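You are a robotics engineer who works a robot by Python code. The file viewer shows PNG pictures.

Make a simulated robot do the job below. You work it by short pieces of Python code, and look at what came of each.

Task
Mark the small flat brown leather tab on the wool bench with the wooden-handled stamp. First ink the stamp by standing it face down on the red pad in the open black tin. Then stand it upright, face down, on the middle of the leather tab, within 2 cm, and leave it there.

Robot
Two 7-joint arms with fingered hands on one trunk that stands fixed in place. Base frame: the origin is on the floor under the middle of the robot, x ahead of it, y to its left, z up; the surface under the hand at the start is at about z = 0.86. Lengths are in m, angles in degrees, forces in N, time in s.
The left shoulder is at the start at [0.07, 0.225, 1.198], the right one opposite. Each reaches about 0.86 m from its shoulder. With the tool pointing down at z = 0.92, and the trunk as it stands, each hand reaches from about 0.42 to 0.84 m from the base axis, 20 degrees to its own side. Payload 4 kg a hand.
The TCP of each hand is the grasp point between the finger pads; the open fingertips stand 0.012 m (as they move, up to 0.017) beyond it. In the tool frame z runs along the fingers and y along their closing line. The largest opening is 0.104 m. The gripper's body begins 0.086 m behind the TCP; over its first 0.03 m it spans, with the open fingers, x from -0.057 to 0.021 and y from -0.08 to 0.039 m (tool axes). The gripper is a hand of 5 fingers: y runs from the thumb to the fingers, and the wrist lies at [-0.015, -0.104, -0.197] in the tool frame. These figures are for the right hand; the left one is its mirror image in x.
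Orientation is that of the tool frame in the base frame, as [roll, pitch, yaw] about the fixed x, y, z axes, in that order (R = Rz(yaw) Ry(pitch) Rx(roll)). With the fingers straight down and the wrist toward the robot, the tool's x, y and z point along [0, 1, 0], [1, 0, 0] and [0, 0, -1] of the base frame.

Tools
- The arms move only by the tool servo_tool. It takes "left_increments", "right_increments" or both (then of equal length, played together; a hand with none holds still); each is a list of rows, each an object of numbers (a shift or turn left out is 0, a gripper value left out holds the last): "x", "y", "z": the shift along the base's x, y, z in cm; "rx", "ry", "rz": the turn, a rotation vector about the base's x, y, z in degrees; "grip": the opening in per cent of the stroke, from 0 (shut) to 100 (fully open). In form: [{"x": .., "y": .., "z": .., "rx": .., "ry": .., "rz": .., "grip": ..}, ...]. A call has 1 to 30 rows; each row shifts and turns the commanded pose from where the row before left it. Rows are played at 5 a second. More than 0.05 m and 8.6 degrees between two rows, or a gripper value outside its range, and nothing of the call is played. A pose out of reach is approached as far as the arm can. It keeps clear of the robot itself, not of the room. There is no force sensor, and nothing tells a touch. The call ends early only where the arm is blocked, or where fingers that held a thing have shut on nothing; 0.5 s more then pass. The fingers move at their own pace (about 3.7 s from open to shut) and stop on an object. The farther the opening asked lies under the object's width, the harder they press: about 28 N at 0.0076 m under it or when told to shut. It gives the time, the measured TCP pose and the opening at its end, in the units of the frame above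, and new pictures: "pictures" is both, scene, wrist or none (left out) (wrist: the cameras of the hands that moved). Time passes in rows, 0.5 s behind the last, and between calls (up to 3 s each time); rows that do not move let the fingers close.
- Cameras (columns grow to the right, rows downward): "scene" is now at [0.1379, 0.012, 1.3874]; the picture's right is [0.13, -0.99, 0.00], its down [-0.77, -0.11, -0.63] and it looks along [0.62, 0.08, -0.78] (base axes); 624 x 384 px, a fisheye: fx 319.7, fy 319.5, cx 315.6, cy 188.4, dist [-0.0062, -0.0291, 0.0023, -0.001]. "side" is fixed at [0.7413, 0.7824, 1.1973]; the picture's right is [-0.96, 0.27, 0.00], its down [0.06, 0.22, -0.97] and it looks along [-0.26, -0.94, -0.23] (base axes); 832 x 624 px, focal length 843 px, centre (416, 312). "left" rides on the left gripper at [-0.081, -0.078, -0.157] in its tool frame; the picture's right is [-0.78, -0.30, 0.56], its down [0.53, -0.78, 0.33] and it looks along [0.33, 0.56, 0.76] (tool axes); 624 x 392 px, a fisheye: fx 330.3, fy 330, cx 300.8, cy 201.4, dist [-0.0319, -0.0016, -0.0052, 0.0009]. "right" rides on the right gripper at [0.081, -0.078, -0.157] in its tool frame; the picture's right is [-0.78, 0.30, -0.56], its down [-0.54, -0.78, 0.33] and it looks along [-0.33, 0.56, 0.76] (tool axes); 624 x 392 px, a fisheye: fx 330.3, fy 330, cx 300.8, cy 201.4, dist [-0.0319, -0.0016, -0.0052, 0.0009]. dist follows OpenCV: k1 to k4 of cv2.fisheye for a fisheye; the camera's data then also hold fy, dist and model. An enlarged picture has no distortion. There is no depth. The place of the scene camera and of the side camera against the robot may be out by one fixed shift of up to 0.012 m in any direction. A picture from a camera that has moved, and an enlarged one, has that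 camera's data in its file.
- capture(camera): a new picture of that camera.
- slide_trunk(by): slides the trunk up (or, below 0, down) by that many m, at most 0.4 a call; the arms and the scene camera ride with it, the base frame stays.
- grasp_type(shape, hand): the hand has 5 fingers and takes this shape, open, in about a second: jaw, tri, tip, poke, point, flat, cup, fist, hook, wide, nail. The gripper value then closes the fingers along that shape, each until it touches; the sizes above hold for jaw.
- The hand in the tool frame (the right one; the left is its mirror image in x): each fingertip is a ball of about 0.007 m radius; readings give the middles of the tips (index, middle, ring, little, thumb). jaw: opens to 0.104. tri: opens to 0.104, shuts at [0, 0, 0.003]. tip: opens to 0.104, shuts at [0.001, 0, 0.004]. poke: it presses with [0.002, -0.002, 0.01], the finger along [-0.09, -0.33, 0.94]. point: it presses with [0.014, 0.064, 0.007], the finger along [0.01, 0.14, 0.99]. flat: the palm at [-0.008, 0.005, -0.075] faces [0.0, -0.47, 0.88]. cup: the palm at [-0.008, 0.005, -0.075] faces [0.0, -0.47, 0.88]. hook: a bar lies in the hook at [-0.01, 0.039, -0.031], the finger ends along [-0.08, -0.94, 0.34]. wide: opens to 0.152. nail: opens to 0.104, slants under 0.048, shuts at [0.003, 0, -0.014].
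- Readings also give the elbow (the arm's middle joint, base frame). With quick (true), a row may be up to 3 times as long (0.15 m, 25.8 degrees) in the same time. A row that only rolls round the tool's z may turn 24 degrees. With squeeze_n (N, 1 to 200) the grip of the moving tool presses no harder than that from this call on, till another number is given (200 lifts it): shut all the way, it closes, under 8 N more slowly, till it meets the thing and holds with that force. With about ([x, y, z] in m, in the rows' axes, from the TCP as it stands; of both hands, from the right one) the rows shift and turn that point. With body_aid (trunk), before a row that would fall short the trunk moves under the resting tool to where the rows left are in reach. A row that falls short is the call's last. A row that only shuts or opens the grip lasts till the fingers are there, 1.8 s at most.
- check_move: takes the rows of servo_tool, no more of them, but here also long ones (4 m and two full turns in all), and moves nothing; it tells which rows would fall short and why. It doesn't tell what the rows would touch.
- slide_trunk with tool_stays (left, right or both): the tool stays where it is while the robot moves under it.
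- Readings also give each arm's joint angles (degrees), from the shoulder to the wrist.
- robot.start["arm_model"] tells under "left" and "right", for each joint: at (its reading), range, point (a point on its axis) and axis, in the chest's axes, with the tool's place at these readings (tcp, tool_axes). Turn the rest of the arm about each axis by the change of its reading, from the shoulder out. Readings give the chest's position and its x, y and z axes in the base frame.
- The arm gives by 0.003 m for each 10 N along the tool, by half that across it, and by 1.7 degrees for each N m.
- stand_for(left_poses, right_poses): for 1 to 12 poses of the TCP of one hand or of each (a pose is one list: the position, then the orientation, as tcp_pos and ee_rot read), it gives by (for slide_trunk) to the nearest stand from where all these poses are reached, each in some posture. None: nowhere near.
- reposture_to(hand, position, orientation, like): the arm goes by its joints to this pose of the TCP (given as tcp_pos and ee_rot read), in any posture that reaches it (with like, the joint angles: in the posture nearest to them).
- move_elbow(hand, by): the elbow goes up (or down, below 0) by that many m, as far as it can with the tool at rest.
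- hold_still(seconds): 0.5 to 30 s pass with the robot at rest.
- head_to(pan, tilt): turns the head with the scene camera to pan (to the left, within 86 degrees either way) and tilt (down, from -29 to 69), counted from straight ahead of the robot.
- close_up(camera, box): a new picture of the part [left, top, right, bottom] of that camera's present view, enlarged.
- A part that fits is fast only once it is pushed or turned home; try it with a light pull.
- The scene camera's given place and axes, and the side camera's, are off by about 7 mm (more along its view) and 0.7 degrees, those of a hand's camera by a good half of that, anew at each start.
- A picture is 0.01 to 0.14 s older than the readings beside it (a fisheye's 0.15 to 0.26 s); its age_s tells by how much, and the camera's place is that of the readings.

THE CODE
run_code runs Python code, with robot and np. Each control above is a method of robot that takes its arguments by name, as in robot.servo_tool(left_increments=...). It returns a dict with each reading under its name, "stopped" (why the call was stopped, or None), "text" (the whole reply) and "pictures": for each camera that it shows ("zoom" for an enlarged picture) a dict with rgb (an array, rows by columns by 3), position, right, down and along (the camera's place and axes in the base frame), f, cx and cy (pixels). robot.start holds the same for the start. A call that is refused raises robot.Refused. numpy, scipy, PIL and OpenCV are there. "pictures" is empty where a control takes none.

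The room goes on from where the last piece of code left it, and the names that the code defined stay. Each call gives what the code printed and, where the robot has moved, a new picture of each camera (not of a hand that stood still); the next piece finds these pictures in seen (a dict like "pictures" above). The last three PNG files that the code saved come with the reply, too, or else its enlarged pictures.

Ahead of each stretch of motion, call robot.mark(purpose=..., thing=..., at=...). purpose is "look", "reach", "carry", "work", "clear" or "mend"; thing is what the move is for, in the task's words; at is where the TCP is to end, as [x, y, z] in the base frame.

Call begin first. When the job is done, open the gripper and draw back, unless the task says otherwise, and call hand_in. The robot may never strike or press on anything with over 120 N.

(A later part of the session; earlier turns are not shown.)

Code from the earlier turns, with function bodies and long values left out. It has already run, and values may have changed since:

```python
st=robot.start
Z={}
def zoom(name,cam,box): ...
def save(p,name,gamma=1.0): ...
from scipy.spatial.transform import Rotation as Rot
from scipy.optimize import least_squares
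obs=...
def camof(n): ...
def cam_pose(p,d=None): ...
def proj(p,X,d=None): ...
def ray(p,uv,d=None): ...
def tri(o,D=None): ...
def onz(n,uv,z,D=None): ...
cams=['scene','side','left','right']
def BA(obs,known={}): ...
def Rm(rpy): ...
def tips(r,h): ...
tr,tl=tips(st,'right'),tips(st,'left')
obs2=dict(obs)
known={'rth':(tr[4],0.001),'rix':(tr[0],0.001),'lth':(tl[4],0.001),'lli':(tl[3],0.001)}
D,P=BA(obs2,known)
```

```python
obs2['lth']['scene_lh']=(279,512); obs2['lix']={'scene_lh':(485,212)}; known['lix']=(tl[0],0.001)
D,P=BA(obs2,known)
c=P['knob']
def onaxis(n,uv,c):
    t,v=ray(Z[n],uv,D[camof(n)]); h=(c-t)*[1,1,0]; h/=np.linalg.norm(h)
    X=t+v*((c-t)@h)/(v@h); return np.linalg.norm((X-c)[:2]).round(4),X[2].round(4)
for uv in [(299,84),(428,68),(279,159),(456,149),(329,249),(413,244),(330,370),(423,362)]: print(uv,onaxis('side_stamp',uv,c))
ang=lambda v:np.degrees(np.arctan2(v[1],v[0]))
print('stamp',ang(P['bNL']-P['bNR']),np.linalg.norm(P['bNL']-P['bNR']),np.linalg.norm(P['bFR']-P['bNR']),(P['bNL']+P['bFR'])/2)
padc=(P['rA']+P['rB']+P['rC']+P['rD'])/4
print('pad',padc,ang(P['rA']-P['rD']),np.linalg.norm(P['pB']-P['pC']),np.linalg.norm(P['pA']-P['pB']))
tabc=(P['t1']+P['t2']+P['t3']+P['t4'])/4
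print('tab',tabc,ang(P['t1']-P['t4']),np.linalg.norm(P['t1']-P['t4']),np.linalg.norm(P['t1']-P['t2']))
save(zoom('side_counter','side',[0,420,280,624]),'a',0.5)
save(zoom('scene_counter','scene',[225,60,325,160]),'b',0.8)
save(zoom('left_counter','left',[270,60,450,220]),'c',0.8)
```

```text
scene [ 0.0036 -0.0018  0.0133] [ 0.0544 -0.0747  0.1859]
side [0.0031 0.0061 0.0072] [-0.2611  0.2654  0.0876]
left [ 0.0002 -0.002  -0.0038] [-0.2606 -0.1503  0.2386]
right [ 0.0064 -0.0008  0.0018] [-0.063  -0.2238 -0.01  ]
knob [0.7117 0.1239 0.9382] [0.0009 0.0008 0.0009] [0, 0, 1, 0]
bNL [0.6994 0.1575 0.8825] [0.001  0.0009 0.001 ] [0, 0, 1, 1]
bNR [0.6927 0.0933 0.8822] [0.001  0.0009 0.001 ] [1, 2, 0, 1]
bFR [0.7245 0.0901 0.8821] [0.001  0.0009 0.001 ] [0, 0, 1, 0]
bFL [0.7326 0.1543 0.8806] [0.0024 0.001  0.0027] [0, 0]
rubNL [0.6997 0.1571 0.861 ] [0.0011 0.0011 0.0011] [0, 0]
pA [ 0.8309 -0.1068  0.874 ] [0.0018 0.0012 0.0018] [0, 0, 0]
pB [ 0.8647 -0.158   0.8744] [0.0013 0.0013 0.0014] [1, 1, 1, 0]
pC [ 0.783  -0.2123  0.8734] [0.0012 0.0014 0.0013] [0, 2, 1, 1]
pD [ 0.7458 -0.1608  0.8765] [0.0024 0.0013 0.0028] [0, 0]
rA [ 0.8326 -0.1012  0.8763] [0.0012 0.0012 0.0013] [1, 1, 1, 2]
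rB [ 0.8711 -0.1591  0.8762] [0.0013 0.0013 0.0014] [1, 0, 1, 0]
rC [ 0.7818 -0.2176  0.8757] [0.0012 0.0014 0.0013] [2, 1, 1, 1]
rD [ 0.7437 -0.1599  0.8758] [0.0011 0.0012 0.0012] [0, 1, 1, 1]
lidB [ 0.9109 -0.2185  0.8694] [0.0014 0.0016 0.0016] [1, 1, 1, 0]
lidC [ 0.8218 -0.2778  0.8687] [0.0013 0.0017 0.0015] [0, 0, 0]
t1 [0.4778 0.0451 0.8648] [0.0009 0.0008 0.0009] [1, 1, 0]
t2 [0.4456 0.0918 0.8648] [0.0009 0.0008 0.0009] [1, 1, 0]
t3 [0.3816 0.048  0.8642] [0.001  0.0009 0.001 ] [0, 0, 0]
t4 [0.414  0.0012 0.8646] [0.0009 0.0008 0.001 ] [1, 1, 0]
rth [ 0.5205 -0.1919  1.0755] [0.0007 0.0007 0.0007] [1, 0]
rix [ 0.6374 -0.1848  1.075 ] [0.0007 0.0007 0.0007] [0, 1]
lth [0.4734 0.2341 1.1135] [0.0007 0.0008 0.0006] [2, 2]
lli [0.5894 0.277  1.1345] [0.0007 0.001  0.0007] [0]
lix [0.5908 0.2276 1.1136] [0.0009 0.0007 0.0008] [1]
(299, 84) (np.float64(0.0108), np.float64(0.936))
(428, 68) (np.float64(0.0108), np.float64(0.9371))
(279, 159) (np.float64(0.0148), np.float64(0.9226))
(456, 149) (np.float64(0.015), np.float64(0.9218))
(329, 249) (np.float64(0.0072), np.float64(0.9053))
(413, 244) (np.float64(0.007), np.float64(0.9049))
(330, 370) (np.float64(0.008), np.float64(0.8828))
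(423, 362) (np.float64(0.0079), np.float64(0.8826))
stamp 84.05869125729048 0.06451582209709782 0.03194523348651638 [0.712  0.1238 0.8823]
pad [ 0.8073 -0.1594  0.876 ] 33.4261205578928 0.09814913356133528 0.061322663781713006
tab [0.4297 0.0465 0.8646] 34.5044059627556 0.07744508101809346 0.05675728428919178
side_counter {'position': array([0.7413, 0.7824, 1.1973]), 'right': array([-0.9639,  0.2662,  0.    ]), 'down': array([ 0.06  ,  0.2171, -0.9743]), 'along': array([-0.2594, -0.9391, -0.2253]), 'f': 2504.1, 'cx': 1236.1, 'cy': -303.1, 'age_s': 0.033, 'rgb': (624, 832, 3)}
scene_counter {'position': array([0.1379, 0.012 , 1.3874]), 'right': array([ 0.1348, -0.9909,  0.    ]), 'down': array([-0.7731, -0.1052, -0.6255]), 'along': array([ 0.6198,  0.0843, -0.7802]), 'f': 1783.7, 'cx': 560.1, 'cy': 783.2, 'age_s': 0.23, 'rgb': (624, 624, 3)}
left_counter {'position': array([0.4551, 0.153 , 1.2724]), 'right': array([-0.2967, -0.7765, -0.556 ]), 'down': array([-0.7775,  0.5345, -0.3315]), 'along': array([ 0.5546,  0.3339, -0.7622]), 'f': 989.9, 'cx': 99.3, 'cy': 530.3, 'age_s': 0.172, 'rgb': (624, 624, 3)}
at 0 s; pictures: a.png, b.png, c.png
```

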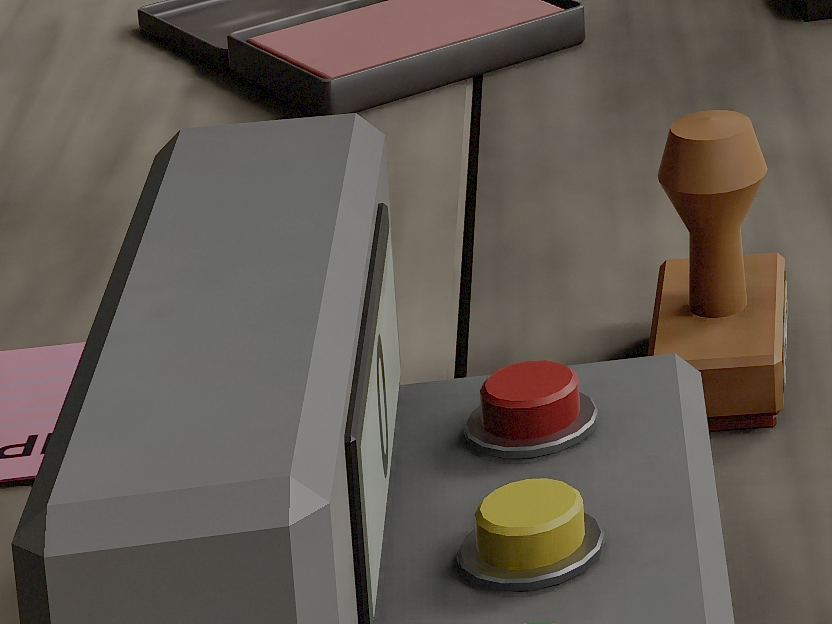

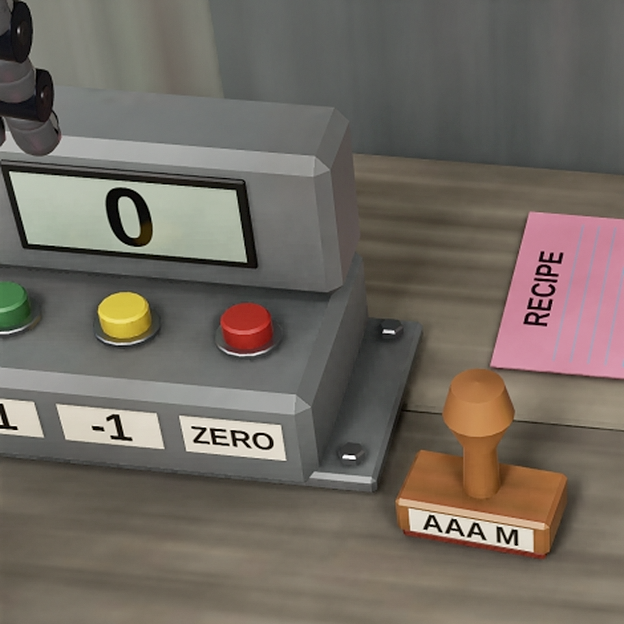

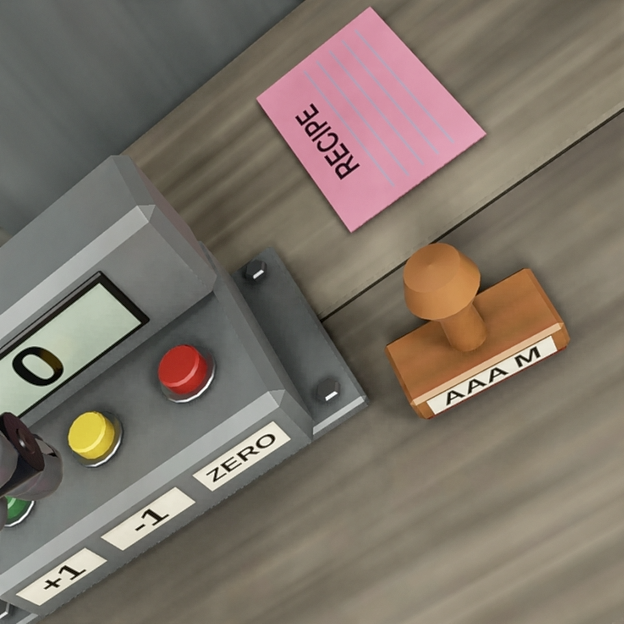

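```python
print('counter top corner',tri({'scene_counter':(316,157),'left_counter':(140,207),'side_counter':(356,114)},D))
print('counter front corner',tri({'scene_counter':(296,396),'left_counter':(272,392),'side_counter':(675,354)},D))
print('red btn',tri({'scene_counter':(247,320),'left_counter':(181,366),'side_counter':(529,380)},D))
def Rtool(head,tilt):
    # head: direction of tool y (thumb->fingers) in the plane; tilt: fingers lean forward
    return Rot.from_euler('z',head,degrees=True).as_matrix()@Rot.from_euler('y',-tilt,degrees=True).as_matrix()@Rm([180,0,90])
def rows_from(p0,R0,poses):
    rows=[]
    for q in poses:
        p,R=np.array(q[0]),q[1]
        d=(p-p0)*100; w=Rot.from_matrix(R@R0.T).as_rotvec(degrees=True)
        row=dict(x=float(d[0]),y=float(d[1]),z=float(d[2]),rx=float(w[0]),ry=float(w[1]),rz=float(w[2]))
        if len(q)>2 and q[2] is not None: row['grip']=float(q[2])
        rows.append(row); p0,R0=p,R
    return rows
p0=np.array(st['right_tcp_pos']);R0=Rm(st['right_ee_rot'])
for h,tilt in [(40,0),(50,0),(45,10),(50,15)]:
    Ra,Rb=Rtool(h,tilt),Rtool(h-50,tilt)
    poses=[([.712,.124,.99],Ra),([.712,.124,.927],Ra),([.712,.124,.98],Ra),([.807,-.159,.98],Rb),([.807,-.159,.94],Rb),([.807,-.159,.98],Rb),([.43,.047,.98],Rb),([.43,.047,.932],Rb),([.43,.047,1.02],Rb)]
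    r=robot.check_move(right_increments=rows_from(p0,R0,poses))
    print(h,tilt,r['text'])
```

```text
counter top corner [0.7964 0.2055 0.9805]
counter front corner [0.7266 0.2056 0.9102]
red btn [0.7603 0.2342 0.9221]
40 0 every row is in reach
right fingertips at the last pose, as now bent (base frame): [[0.488, 0.043, 1.018], [0.486, 0.026, 1.017], [0.483, 0.009, 1.021], [0.478, -0.005, 1.04], [0.371, 0.058, 1.019]]
50 0 right hand would fall short: row 2 (row 2: the arm is stretched; short by 0.03 m and 0.0 degrees; another posture of the arm reaches the last pose; with body_aid the robot looks for a place from which the rows are in reach)
right fingertips at the last pose, as now bent (base frame): [[0.488, 0.053, 1.018], [0.489, 0.036, 1.017], [0.489, 0.019, 1.021], [0.487, 0.004, 1.04], [0.371, 0.047, 1.019]]
45 10 every row is in reach
right fingertips at the last pose, as now bent (base frame): [[0.488, 0.048, 1.028], [0.487, 0.031, 1.027], [0.485, 0.014, 1.031], [0.478, 0.0, 1.049], [0.372, 0.052, 1.009]]
50 15 every row is in reach
right fingertips at the last pose, as now bent (base frame): [[0.486, 0.053, 1.033], [0.488, 0.036, 1.032], [0.487, 0.019, 1.036], [0.48, 0.004, 1.054], [0.373, 0.047, 1.004]]
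at 0 s; pictures: scene, side
```

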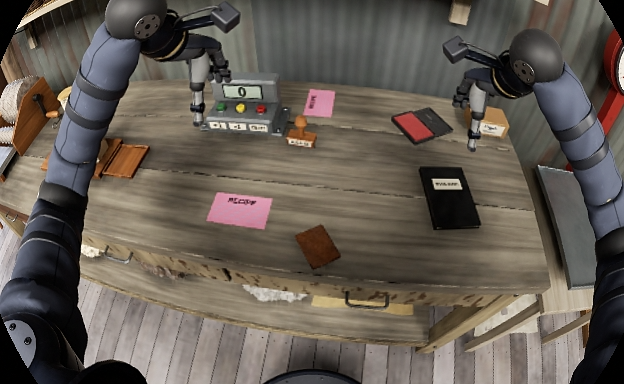

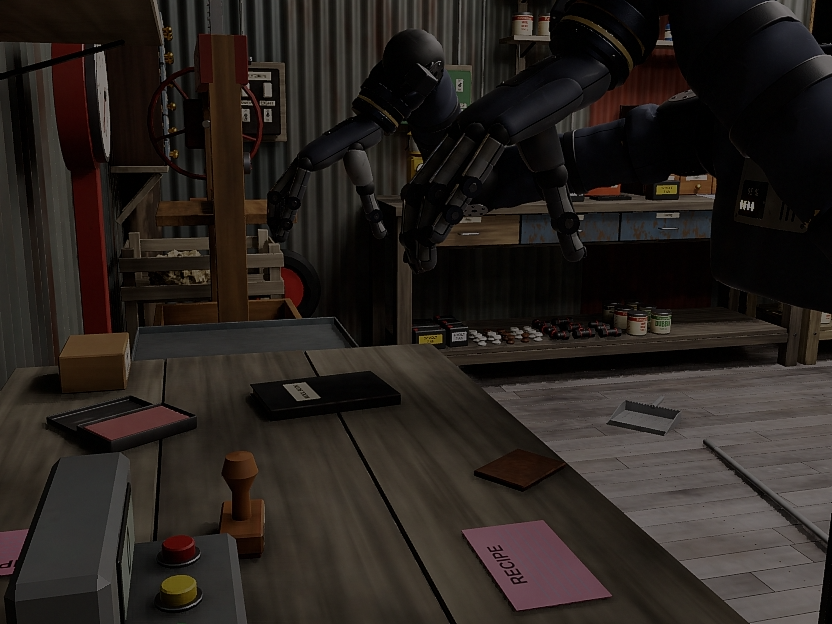

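```python
from scipy.spatial.transform import Slerp
cur={'p':p0.copy(),'R':R0.copy(),'g':100.}
def ease(n):
    s=np.arange(1,n+1)/n; return 0.5-0.5*np.cos(np.pi*s)
def bez(Pts,s):
    Q=[np.array(q,float) for q in Pts]
    while len(Q)>1: Q=[(1-s)*a+s*b for a,b in zip(Q[:-1],Q[1:])]
    return Q[0]
def plan(ctrl,R1,n,g1=None,rwin=(0,1)):
    Pts=[cur['p']]+list(ctrl)
    u=np.linspace(0,1,400); C=np.array([bez(Pts,s) for s in u]); L=np.r_[0,np.cumsum(np.linalg.norm(np.diff(C,axis=0),axis=1))]; L/=max(L[-1],1e-9)
    sl=Slerp([0,1],Rot.from_matrix([cur['R'],R1])); out=[]
    for s in ease(n):
        p=np.array([np.interp(s,L,C[:,k]) for k in range(3)])
        sr=float(np.clip((s-rwin[0])/(rwin[1]-rwin[0]),0,1))
        out.append((p,sl(sr).as_matrix(),None if g1 is None else cur['g']+(g1-cur['g'])*s))
    return out
def play(poses,**kw):
    global last
    rows=rows_from(cur['p'],cur['R'],poses)
    last=robot.servo_tool(right_increments=rows,**kw)
    cur['p'],cur['R']=np.array(poses[-1][0]),poses[-1][1]
    gs=[q[2] for q in poses if len(q)>2 and q[2] is not None]
    if gs: cur['g']=gs[-1]
    print('stopped',last['stopped'],'cmd',cur['p'],Rot.from_matrix(cur['R']).as_euler('xyz',degrees=True))
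    for k in last:
        if k.startswith('right') or k in('t','chest position'): print(k,last[k])
    return last
Ra=Rtool(40,10)
knob=np.array([0.7118,0.1239,0.9215])
pre=knob-Ra@np.array([-0.002,0,0.058])
robot.mark(purpose='reach',thing='wooden-handled stamp',at=(knob-Ra@np.array([-0.002,0,0.008])).round(4).tolist())
r=robot.grasp_type(shape='tri',hand='right'); print(r['right_fingertips'],r['right_tcp_pos'])
poses=plan([pre+np.array([-0.025,-0.05,0.06]),pre],Ra,14,g1=62)
ck=robot.check_move(right_increments=rows_from(cur['p'],cur['R'],poses)); print(ck['text'])
if 'every row is in reach' in ck['text']: play(poses)
```

```text
[[0.0081, 0.0575, 0.0034], [-0.0089, 0.0585, 0.0045], [-0.025, -0.0079, -0.0493], [-0.037, -0.0083, -0.0551], [-0.0004, -0.0586, 0.0017]] [0.5798, -0.1915, 1.078]
every row is in reach
right fingertips at the last pose, as now bent (base frame): [[0.741, 0.162, 0.987], [0.753, 0.15, 0.986], [0.706, 0.089, 1.027], [0.711, 0.08, 1.032], [0.658, 0.082, 0.967]]
stopped None cmd [0.7028 0.119  0.9786] [170.   0. 130.]
t 4.2
right_tcp_pos [0.7014, 0.1186, 0.9818]
right_ee_rot [169.9, -0.2, 129.9]
right_width 0.0638
right_shape tri
right_fingertips [[0.0083, 0.0385, 0.0039], [-0.009, 0.0391, 0.0037], [-0.0247, -0.0075, -0.0551], [-0.0355, -0.0083, -0.0623], [0.0004, -0.04, 0.0032]]
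right_joint angles [73.3, -1.8, -63.1, 52.9, 52.7, -53.7, 9.8]
right_elbow [0.3867, -0.1986, 1.1121]
right joints allow a turn about the tool's z of [60.0, -30.0]
chest position [0.0005, -0.001, 1.1977]
at 4 s; pictures: scene, right, side
```

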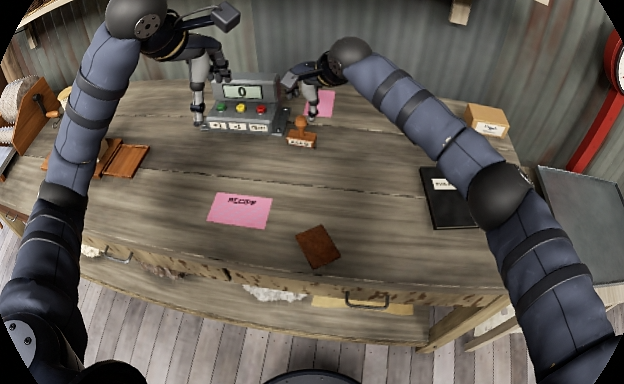

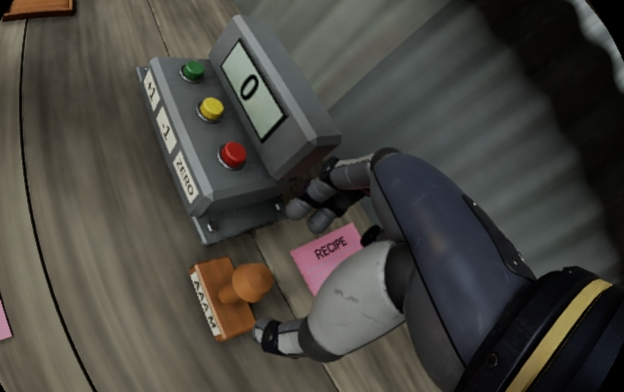

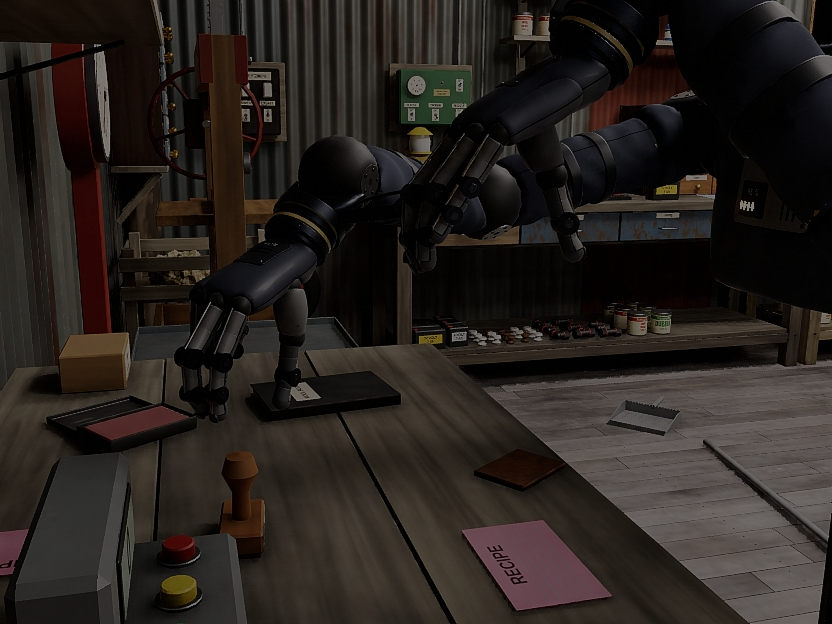

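```python
save(zoom('side_pre','side',[165,370,325,490]),'a',0.5)
save(zoom('scene_pre','scene',[268,85,338,155]),'b',0.8)
save(zoom('right_pre','right',[180,185,350,350]),'c',0.8)
ck=robot.check_move(right_increments=[{'x':0}]); print(ck['text'])
t_=tips(last,'right'); print(t_)
for n in ['side_pre','scene_pre']:
    print(n,[proj(Z[n],X,D[camof(n)]) for X in (t_[0],t_[1],t_[4],P['knob'])])
def dR(p):
    # right camera error carried to another hand pose
    Ra0,_=cam_pose(st['pictures']['right']); Rn,_=cam_pose(p); M=Rn@Ra0.T
    return np.r_[M@D['right'][:3],M@D['right'][3:]]
print([proj(Z['right_pre'],X,dR(Z['right_pre'])) for X in (t_[0],t_[1],t_[4],P['knob'],P['bNL'],P['bNR'],P['bFR'])])
print([proj(Z['right_pre'],X) for X in (t_[0],t_[1],t_[4],P['knob'],P['bNL'],P['bNR'],P['bFR'])])
Rc0,tc0=cam_pose(st['pictures']['right']); Rtc=R0.T@Rc0; ttc=R0.T@(tc0-p0)
def tcp_from_cam(p):
    Rc,tc=cam_pose(p); R=Rc@Rtc.T; return tc-R@ttc,R
print(tcp_from_cam(Z['right_pre'])[0])
```

```text
side_pre {'position': array([0.7413, 0.7824, 1.1973]), 'right': array([-0.9639,  0.2662,  0.    ]), 'down': array([ 0.06  ,  0.2171, -0.9743]), 'along': array([-0.2594, -0.9391, -0.2253]), 'f': 4382.1, 'cx': 1305.2, 'cy': -301.6, 'age_s': 0.03, 'rgb': (624, 832, 3)}
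scene_pre {'position': array([0.1379, 0.0121, 1.3871]), 'right': array([ 0.1348, -0.9909,  0.    ]), 'down': array([-0.7731, -0.1052, -0.6255]), 'along': array([ 0.6198,  0.0843, -0.7802]), 'f': 2327.8, 'cx': 408.5, 'cy': 828.2, 'age_s': 0.227, 'rgb': (624, 624, 3)}
right_pre {'position': array([0.5703, 0.1144, 1.1239]), 'right': array([ 0.6491, -0.4707,  0.5976]), 'down': array([-0.1982, -0.8631, -0.4646]), 'along': array([ 0.7345,  0.1831, -0.6535]), 'f': 1072.7, 'cx': 449.4, 'cy': 63.1, 'age_s': 0.226, 'rgb': (624, 624, 3)}
every row is in reach
right fingertips at the last pose, as now bent (base frame): [[0.727, 0.15, 0.982], [0.738, 0.137, 0.982], [0.706, 0.09, 1.033], [0.711, 0.08, 1.039], [0.672, 0.094, 0.97]]
[[0.7257 0.1497 0.9847]
 [0.7372 0.1368 0.985 ]
 [0.7043 0.0886 1.0346]
 [0.7097 0.079  1.0416]
 [0.6713 0.094  0.9716]]
side_pre [array([288.1376, 217.589 ]), array([206.0805, 194.9384]), array([613.5485, 155.3583]), array([385.1169, 436.8566])]
scene_pre [array([217.9507, 143.6954]), array([267.06  , 124.0434]), array([375.4039, 309.6678]), array([300.8907, 305.043 ])]
[array([433.6717, 109.6994]), array([502.4373, 152.098 ]), array([322.502 , 537.0784]), array([316.4944, 330.2614]), array([ 95.5157, 293.0979]), array([185.9363, 561.5891]), array([298.282 , 504.4497])]
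[array([454.8672,  80.2328]), array([522.3139, 122.932 ]), array([349.562 , 494.0607]), array([337.6983, 299.835 ]), array([116.9444, 266.2665]), array([207.3918, 529.9131]), array([316.9031, 476.0729])]
[0.7034 0.1203 0.9826]
at 4 s; pictures: scene, side, a.png, b.png, c.png
```

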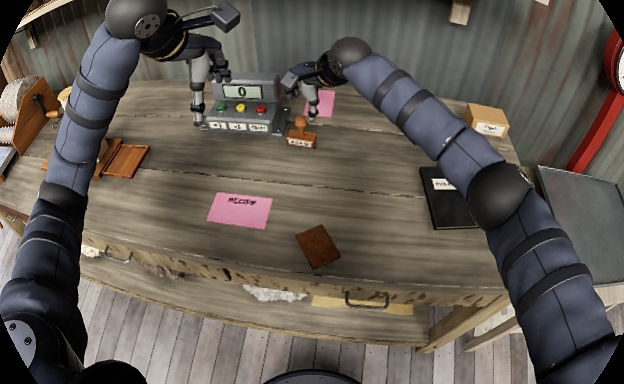

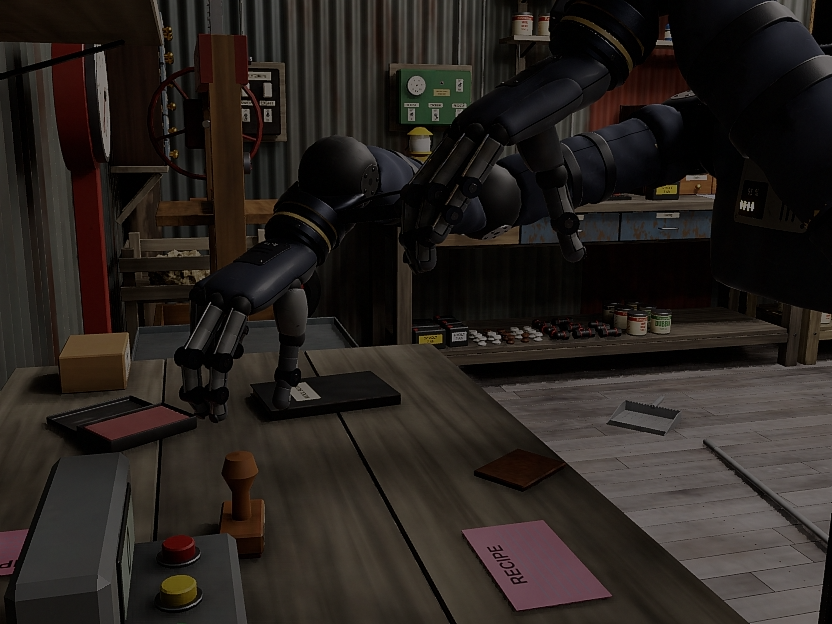

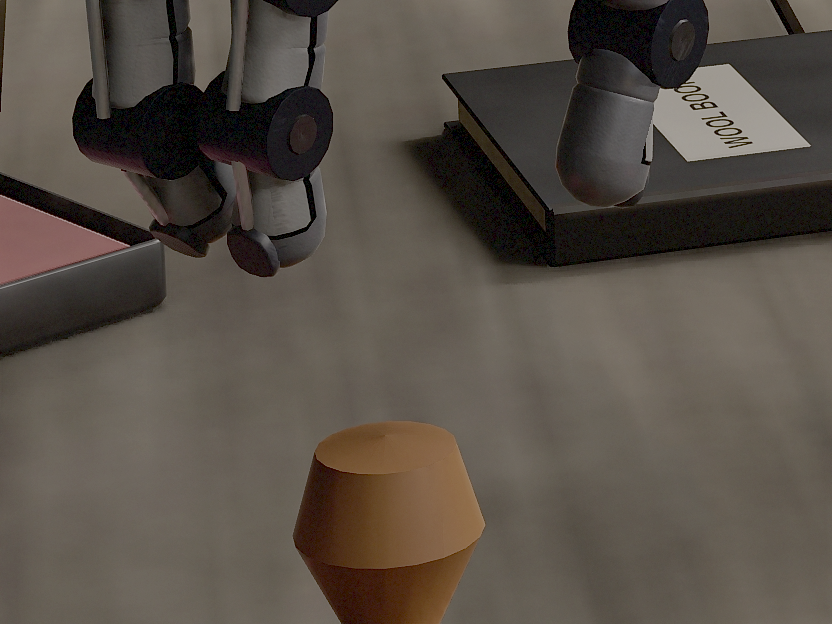

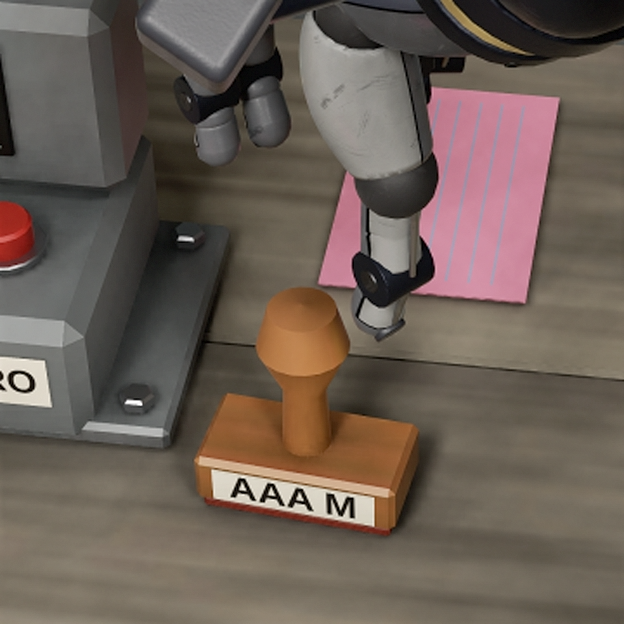

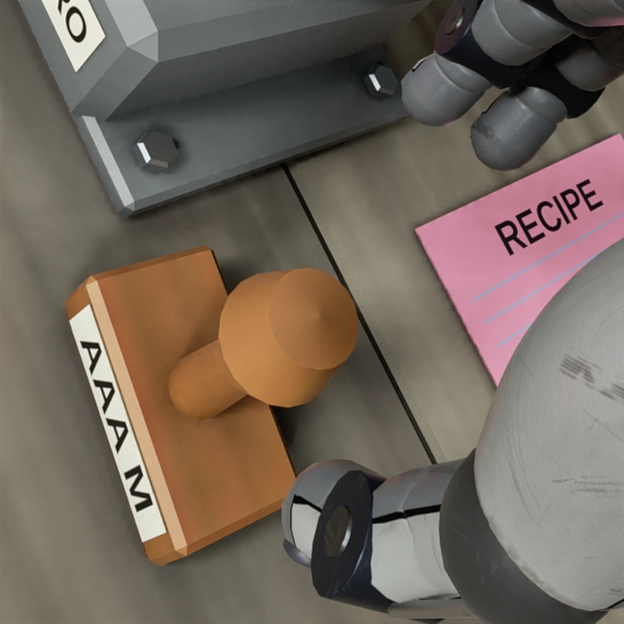

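```python
grasp=knob-Ra@np.array([-0.0003,0.0003,0.002])
robot.mark(purpose='reach',thing='wooden-handled stamp',at=grasp.round(4).tolist())
poses=plan([grasp],Ra,7,g1=48)
play(poses)
save(zoom('side_g','side',[150,425,330,565]),'a',0.5)
save(zoom('scene_g','scene',[268,90,338,160]),'b',0.8)
save(zoom('right_g','right',[190,180,370,360]),'c',0.8)
```

```text
stopped None cmd [0.7111 0.1237 0.9234] [170.   0. 130.]
t 5.8
right_tcp_pos [0.7113, 0.1256, 0.9232]
right_ee_rot [169.9, -0.2, 129.9]
right_width 0.0492
right_shape tri
right_fingertips [[0.0084, 0.032, 0.0042], [-0.0094, 0.0318, 0.0029], [-0.0247, -0.0075, -0.0551], [-0.0367, -0.0074, -0.0611], [-0.0003, -0.0329, 0.0044]]
right_joint angles [74.9, -3.4, -77.9, 44.2, 63.5, -41.4, 9.6]
right_elbow [0.3862, -0.1875, 1.1168]
right joints allow a turn about the tool's z of [60.0, -20.0]
chest position [0.0009, 0.0013, 1.1977]
side_g {'position': array([0.7413, 0.7824, 1.1973]), 'right': array([-0.9639,  0.2662,  0.    ]), 'down': array([ 0.06  ,  0.2171, -0.9743]), 'along': array([-0.2594, -0.9391, -0.2253]), 'f': 3756.1, 'cx': 1200.5, 'cy': -503.7, 'age_s': 0.033, 'rgb': (624, 832, 3)}
scene_g {'position': array([0.1379, 0.0121, 1.388 ]), 'right': array([ 0.1348, -0.9909,  0.0001]), 'down': array([-0.7731, -0.1052, -0.6255]), 'along': array([ 0.6198,  0.0842, -0.7802]), 'f': 2327.8, 'cx': 408.0, 'cy': 789.2, 'age_s': 0.23, 'rgb': (624, 624, 3)}
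right_g {'position': array([0.5792, 0.1203, 1.0663]), 'right': array([ 0.6495, -0.4711,  0.5968]), 'down': array([-0.2001, -0.8631, -0.4637]), 'along': array([ 0.7336,  0.1818, -0.6549]), 'f': 1005.6, 'cx': 388.2, 'cy': 68.1, 'age_s': 0.228, 'rgb': (624, 624, 3)}
at 6 s; pictures: scene, right, side, a.png, b.png, c.png
```

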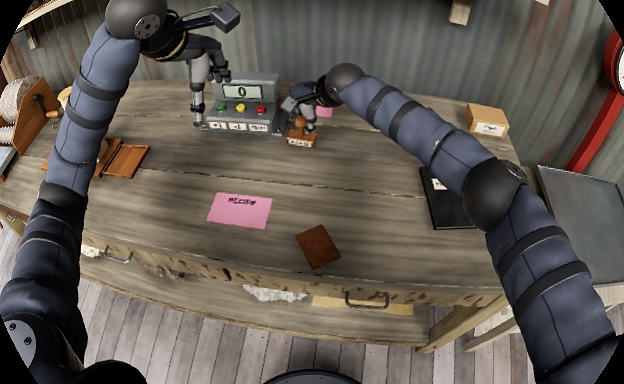

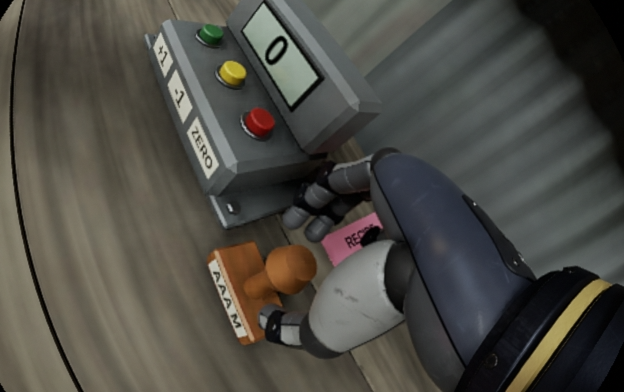

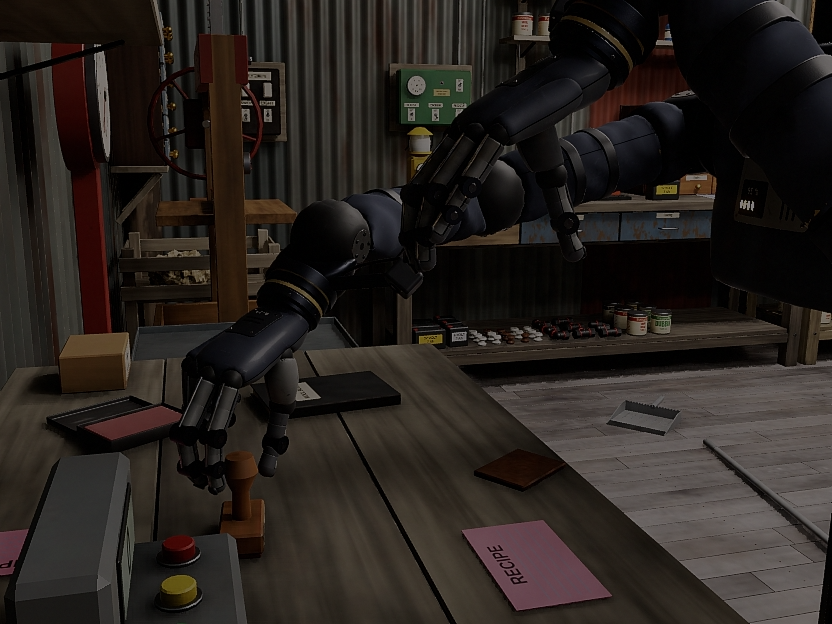

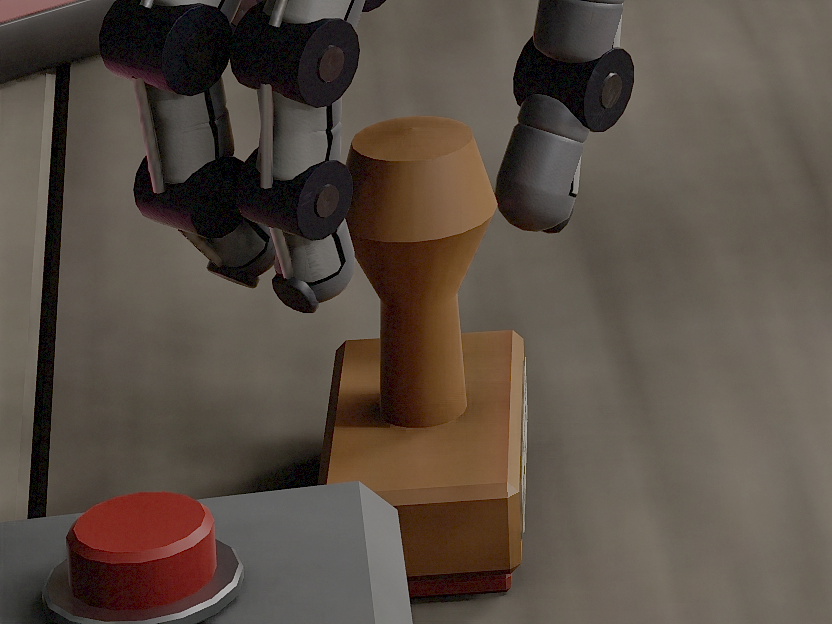

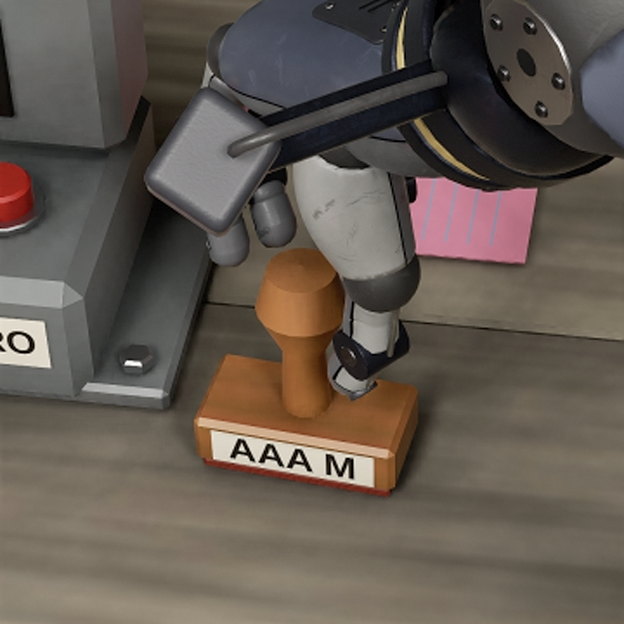

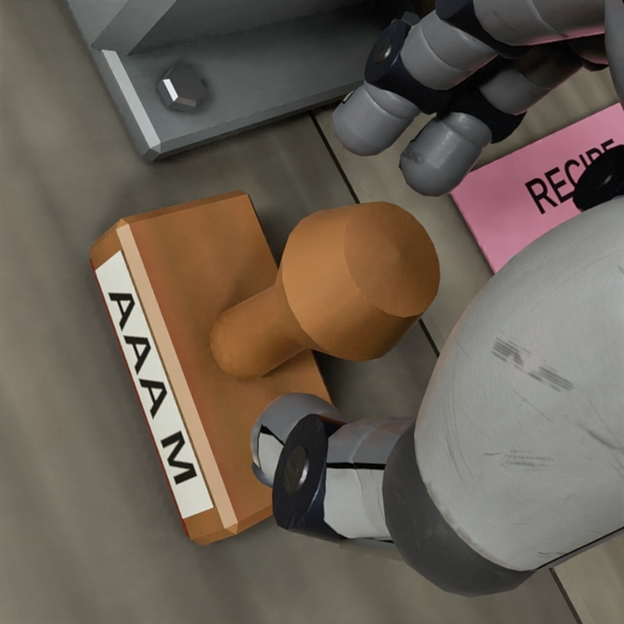

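```python
def Dn(n):
    return dR(Z[n]) if camof(n)=='right' else D[camof(n)]
def tri2(o):
    A=np.zeros((3,3));b=np.zeros(3)
    for n,uv in o.items():
        t,v=ray(Z[n],uv,Dn(n)); M=np.eye(3)-np.outer(v,v);A+=M;b+=M@t
    return np.linalg.solve(A,b)
k_=tri2({'side_g':(411,130),'scene_g':(301,266),'right_g':(397,250)})
print(k_)
kc=k_-[0,0,0.016]
for nm,o in {'ix':[(316,265),(229,245),(364,124)],'mid':[(238,243),(276,226),(432,164)],'th':[(535,192),(350,370),(295,437)]}.items():
    X=tri2(dict(zip(['side_g','scene_g','right_g'],o))); print(nm,X,Ra.T@(X-kc))
print(robot.check_move(right_increments=[{'x':0}])['text'])
```

```text
[0.7119 0.1256 0.9383]
ix [0.7314 0.1525 0.9268] [0.0081 0.0325 0.0012]
mid [0.7442 0.1393 0.9264] [-0.0103  0.0338  0.0018]
th [0.6892 0.1068 0.9168] [ 0.0001 -0.0299  0.0003]
every row is in reach
right fingertips at the last pose, as now bent (base frame): [[0.73, 0.151, 0.926], [0.741, 0.138, 0.927], [0.714, 0.094, 0.977], [0.72, 0.084, 0.984], [0.686, 0.104, 0.916]]
at 6 s; pictures: scene, side
```

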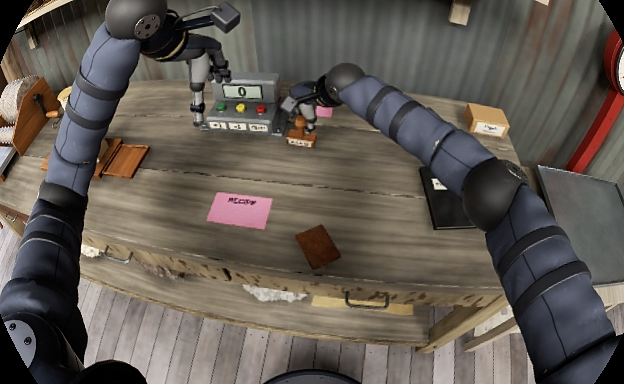

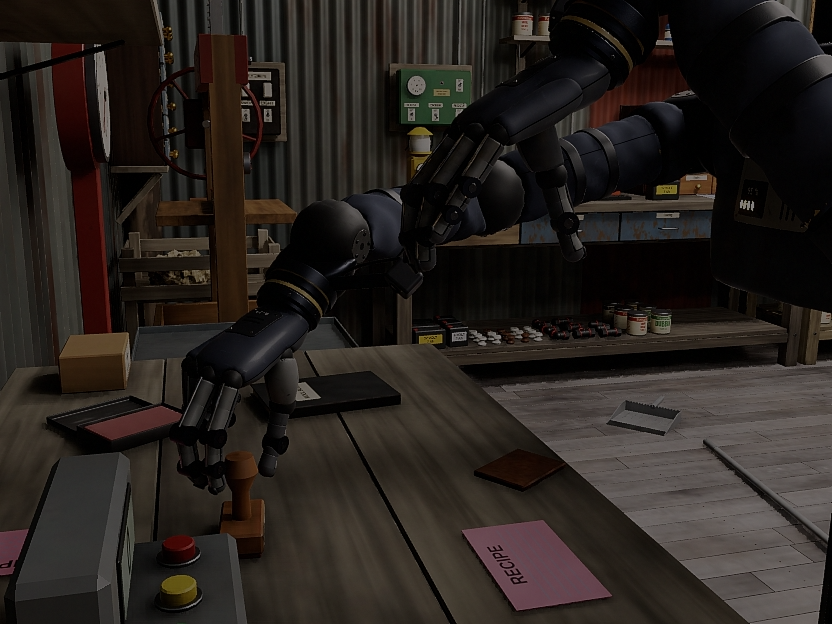

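```python
g2=grasp+Ra@np.array([0.0005,-0.0017,0.001])
robot.mark(purpose='reach',thing='wooden-handled stamp',at=g2.round(4).tolist())
play([(g2,Ra,42),(g2,Ra,0)],squeeze_n=15)
save(zoom('side_g2','side',[150,425,330,565]),'a',0.5)
save(zoom('scene_g2','scene',[268,90,338,160]),'b',0.8)
save(zoom('right_g2','right',[190,180,370,360]),'c',0.8)
```

```text
stopped None cmd [0.7096 0.1231 0.9221] [170.   0. 130.]
t 8.0
right_tcp_pos [0.7096, 0.1245, 0.9226]
right_ee_rot [169.9, -0.2, 129.9]
right_width 0.0223
right_shape tri
right_fingertips [[0.0088, 0.0175, 0.0045], [-0.0076, 0.0184, 0.0036], [-0.0255, -0.007, -0.0607], [-0.036, -0.0078, -0.0669], [0.0003, -0.0176, 0.002]]
right_joint angles [75.6, -2.8, -80.0, 44.9, 64.7, -40.6, 10.8]
right_elbow [0.3894, -0.1889, 1.1226]
right joints allow a turn about the tool's z of [60.0, -20.0]
chest position [0.0008, 0.0013, 1.1978]
side_g2 {'position': array([0.7413, 0.7824, 1.1973]), 'right': array([-0.9639,  0.2662,  0.    ]), 'down': array([ 0.06  ,  0.2171, -0.9743]), 'along': array([-0.2594, -0.9391, -0.2253]), 'f': 3756.1, 'cx': 1200.5, 'cy': -503.7, 'age_s': 0.056, 'rgb': (624, 832, 3)}
scene_g2 {'position': array([0.1379, 0.0122, 1.3881]), 'right': array([ 0.1348, -0.9909,  0.0001]), 'down': array([-0.7731, -0.1052, -0.6255]), 'along': array([ 0.6198,  0.0842, -0.7802]), 'f': 2327.8, 'cx': 408.0, 'cy': 789.2, 'age_s': 0.219, 'rgb': (624, 624, 3)}
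right_g2 {'position': array([0.5785, 0.1187, 1.0639]), 'right': array([ 0.6494, -0.471 ,  0.5971]), 'down': array([-0.1993, -0.8631, -0.464 ]), 'along': array([ 0.7339,  0.1823, -0.6543]), 'f': 1005.6, 'cx': 388.2, 'cy': 68.1, 'age_s': 0.218, 'rgb': (624, 624, 3)}
at 8 s; pictures: scene, right, side, a.png, b.png, c.png
```

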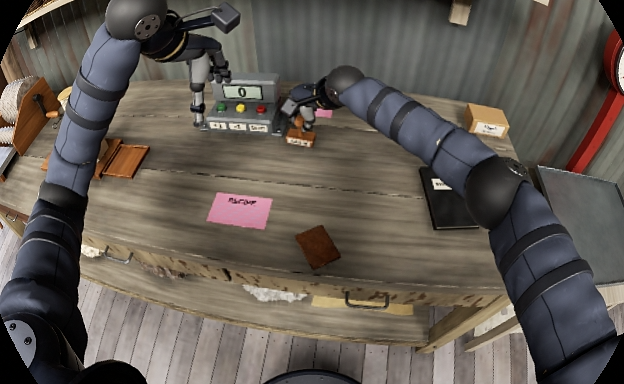

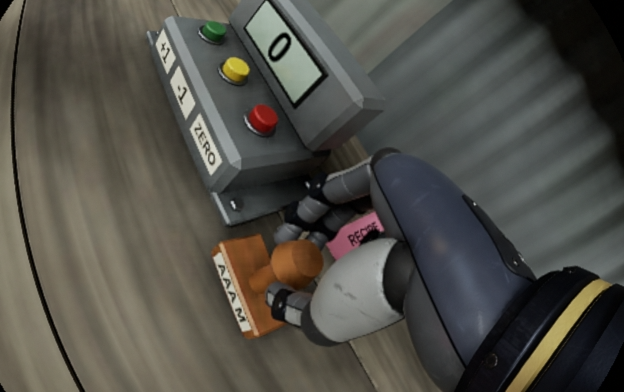

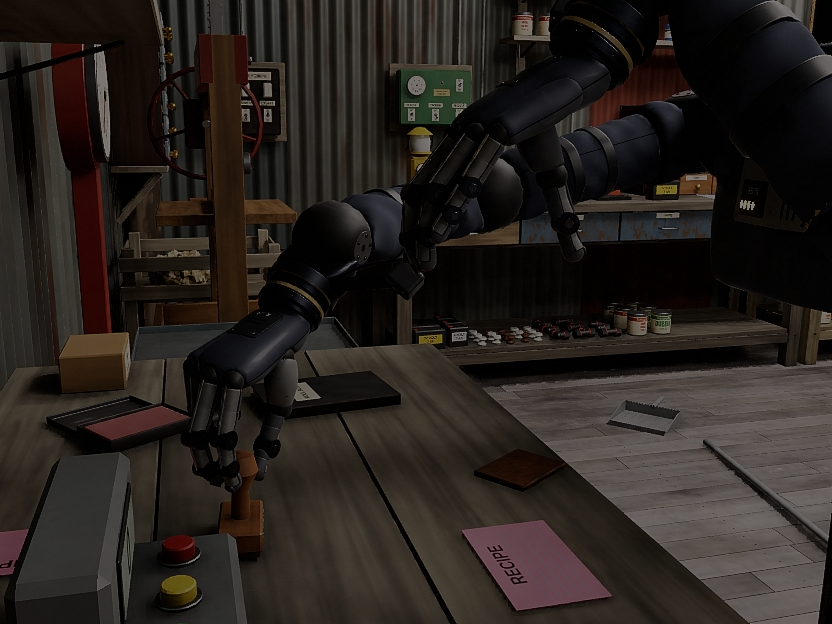

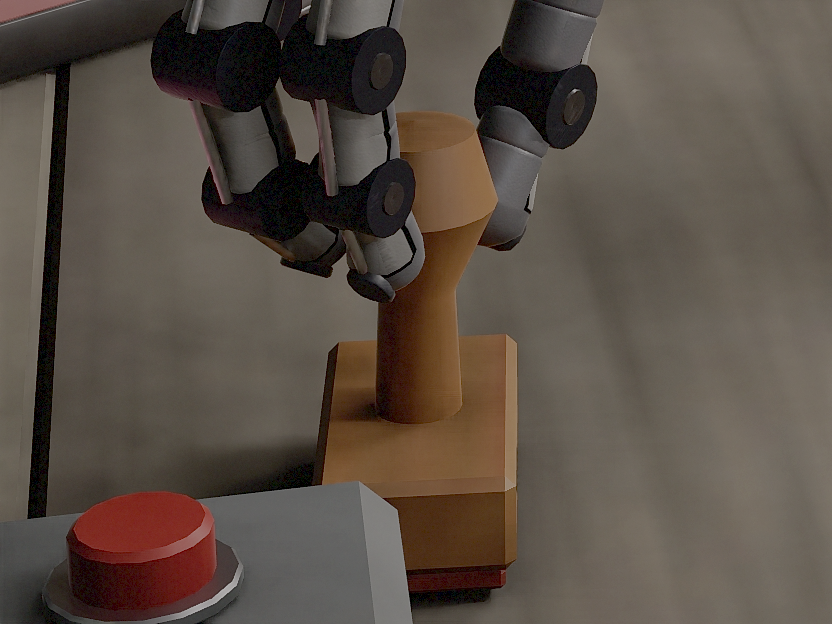

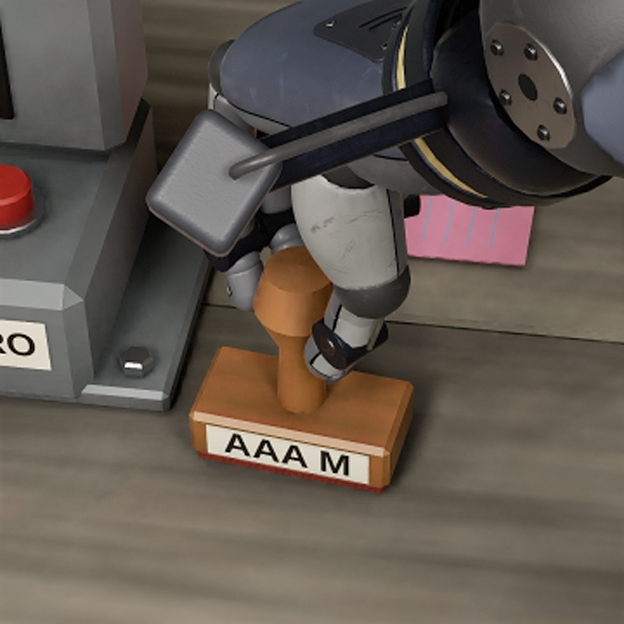

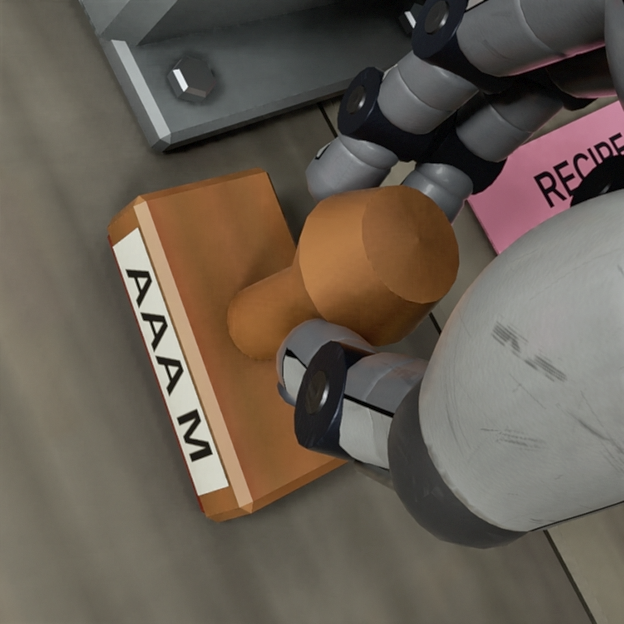

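```python
SM={'k':(0,0,0.078),'NL':(-0.016,0.0322,0.0222),'NR':(-0.016,-0.0322,0.0222),'FR':(0.016,-0.0322,0.0222),'FL':(0.016,0.0322,0.0222)}
def fit_stamp(o,x0):
    def res(x):
        R=Rm(x[3:]); r=[]
        for n,d in o.items():
            for k,uv in d.items():
                X=x[:3]+R@np.array(SM[k]); sc=np.linalg.norm(X-Z[n]['position'])/Z[n]['f']*1000
                r+=list((proj(Z[n],X,Dn(n))-uv)*sc)
        return np.array(r)
    s=least_squares(res,np.array(x0,float),x_scale=[.001]*3+[1]*3); print(s.x,'rms mm',np.sqrt(np.mean(s.fun**2)).round(2)); return s.x
xa=fit_stamp({'side_g':{'k':(411,130),'NL':(507,483),'NR':(513,331),'FR':(345,341)},'scene_g':{'k':(301,266),'NL':(198,417),'NR':(391,449),'FR':(414,386),'FL':(227,355)},'right_g':{'k':(397,250),'NL':(130,224),'NR':(238,523),'FL':(246,196)}},[.712,.124,.86,0,0,-6])
xb=fit_stamp({'side_g2':{'k':(420,125),'NL':(504,477),'NR':(506,335),'FR':(339,344)},'scene_g2':{'k':(298,265),'NL':(194,408),'NR':(386,444),'FR':(409,381),'FL':(222,348)},'right_g2':{'k':(416,237),'NL':(146,201),'NR':(252,503),'FL':(266,175)}},[.712,.124,.86,0,0,-6])
ptcp=np.array(last['right_tcp_pos'])
Rs=Rm(xb[3:]-[xa[3],xa[4],0])
R_ts=Ra.T@Rs; p_ts=Ra.T@(xb[:3]-ptcp); print(p_ts)
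def tcp_for(pos,yaw):
    R=Rm([0,0,yaw])@R_ts.T; return np.array(pos)-R@p_ts,R
ph,Rb=tcp_for([padc[0],padc[1],0.874+0.022],33.4-90)
print(ph,Rot.from_matrix(Rb).as_euler('xyz',degrees=True))
poses=plan([cur['p']+[0,0,0.08],cur['p']+[0,-0.03,0.08],ph+[-0.005,0.015,0.05],ph],Rb,17,rwin=(0.12,0.95))
for q in poses: print(q[0])
print(robot.check_move(right_increments=rows_from(cur['p'],cur['R'],poses+[(ph-[0,0,0.026],Rb)]))['text'])
```

```text
[ 0.712   0.1249  0.8604 -0.3435 -0.0772 -6.0542] rms mm 1.03
[ 0.7144  0.127   0.862   1.5447 -2.0261 -5.9867] rms mm 0.73
[-0.0012 -0.0054  0.0606]
[ 0.8052 -0.158   0.9568] [172.7118  -0.0889  79.3525]
[0.7096 0.1231 0.9251]
[0.7097 0.1228 0.934 ]
[0.7099 0.121  0.9483]
[0.7115 0.1137 0.9661]
[0.7163 0.0962 0.9812]
[0.7239 0.0713 0.9899]
[0.7331 0.0429 0.9943]
[0.7433 0.0129 0.996 ]
[ 0.754  -0.0176  0.9957]
[ 0.7647 -0.0475  0.9939]
[ 0.7749 -0.0757  0.9907]
[ 0.7842 -0.1012  0.9863]
[ 0.7923 -0.123   0.9806]
[ 0.7986 -0.1401  0.9738]
[ 0.8029 -0.1516  0.9662]
[ 0.8048 -0.1569  0.9595]
[ 0.8052 -0.158   0.9568]
every row is in reach
right fingertips at the last pose, as now bent (base frame): [[0.823, -0.152, 0.93], [0.821, -0.169, 0.93], [0.786, -0.18, 0.991], [0.782, -0.19, 0.997], [0.787, -0.154, 0.927]]
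at 8 s; pictures: scene, side
```

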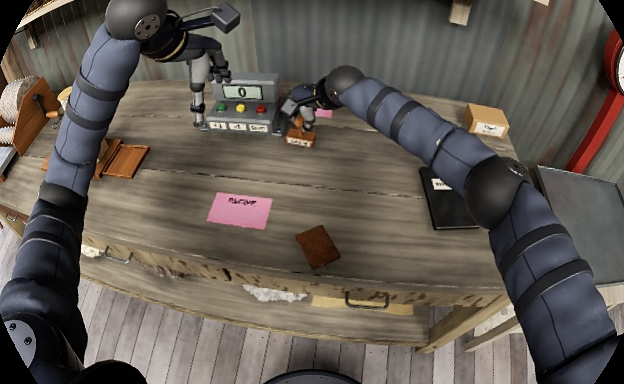

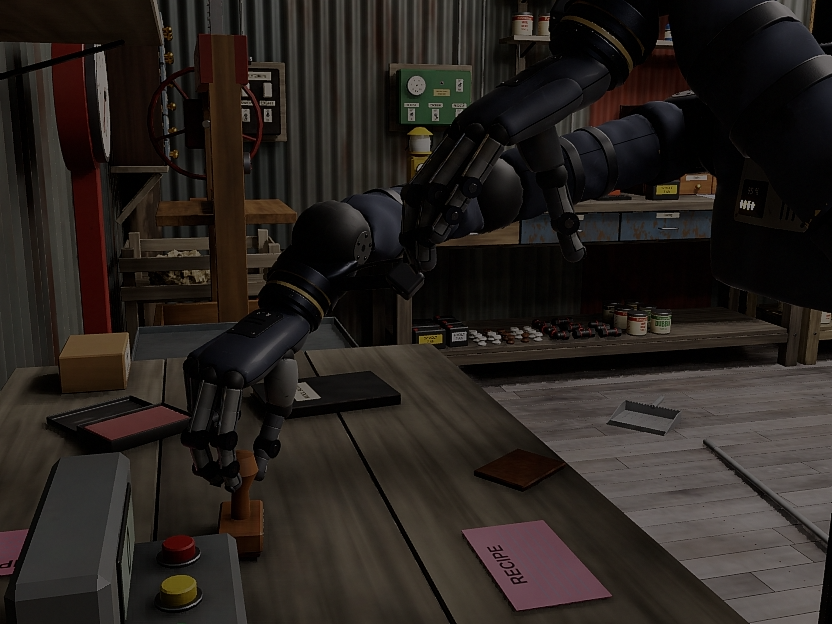

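```python
robot.mark(purpose='carry',thing='wooden-handled stamp to the red pad',at=(ph-[0,0,0.022]).round(4).tolist())
play(poses)
```

```text
stopped stopped in row 11 (right hand): the held thing left the tool; the commanded pose is now the measured one cmd [ 0.8052 -0.158   0.9568] [172.7118  -0.0889  79.3525]
t 10.8
right_tcp_pos [0.7739, -0.0727, 0.9911]
right_ee_rot [171.8, -0.4, 93.4]
right_width 0.0001
right_shape tri
right_fingertips [[0.0096, 0.0082, 0.0039], [-0.0073, 0.0067, 0.0039], [-0.0246, -0.0077, -0.0554], [-0.0369, -0.0082, -0.0619], [0.0005, -0.007, 0.0032]]
right_joint angles [84.5, 13.4, -83.0, 54.1, 52.1, -56.4, 45.9]
right_elbow [0.3942, -0.2825, 1.1671]
right joints allow a turn about the tool's z of [50.0, -50.0]
chest position [-0.0, -0.0001, 1.1973]
at 11 s; pictures: scene, right, side
```

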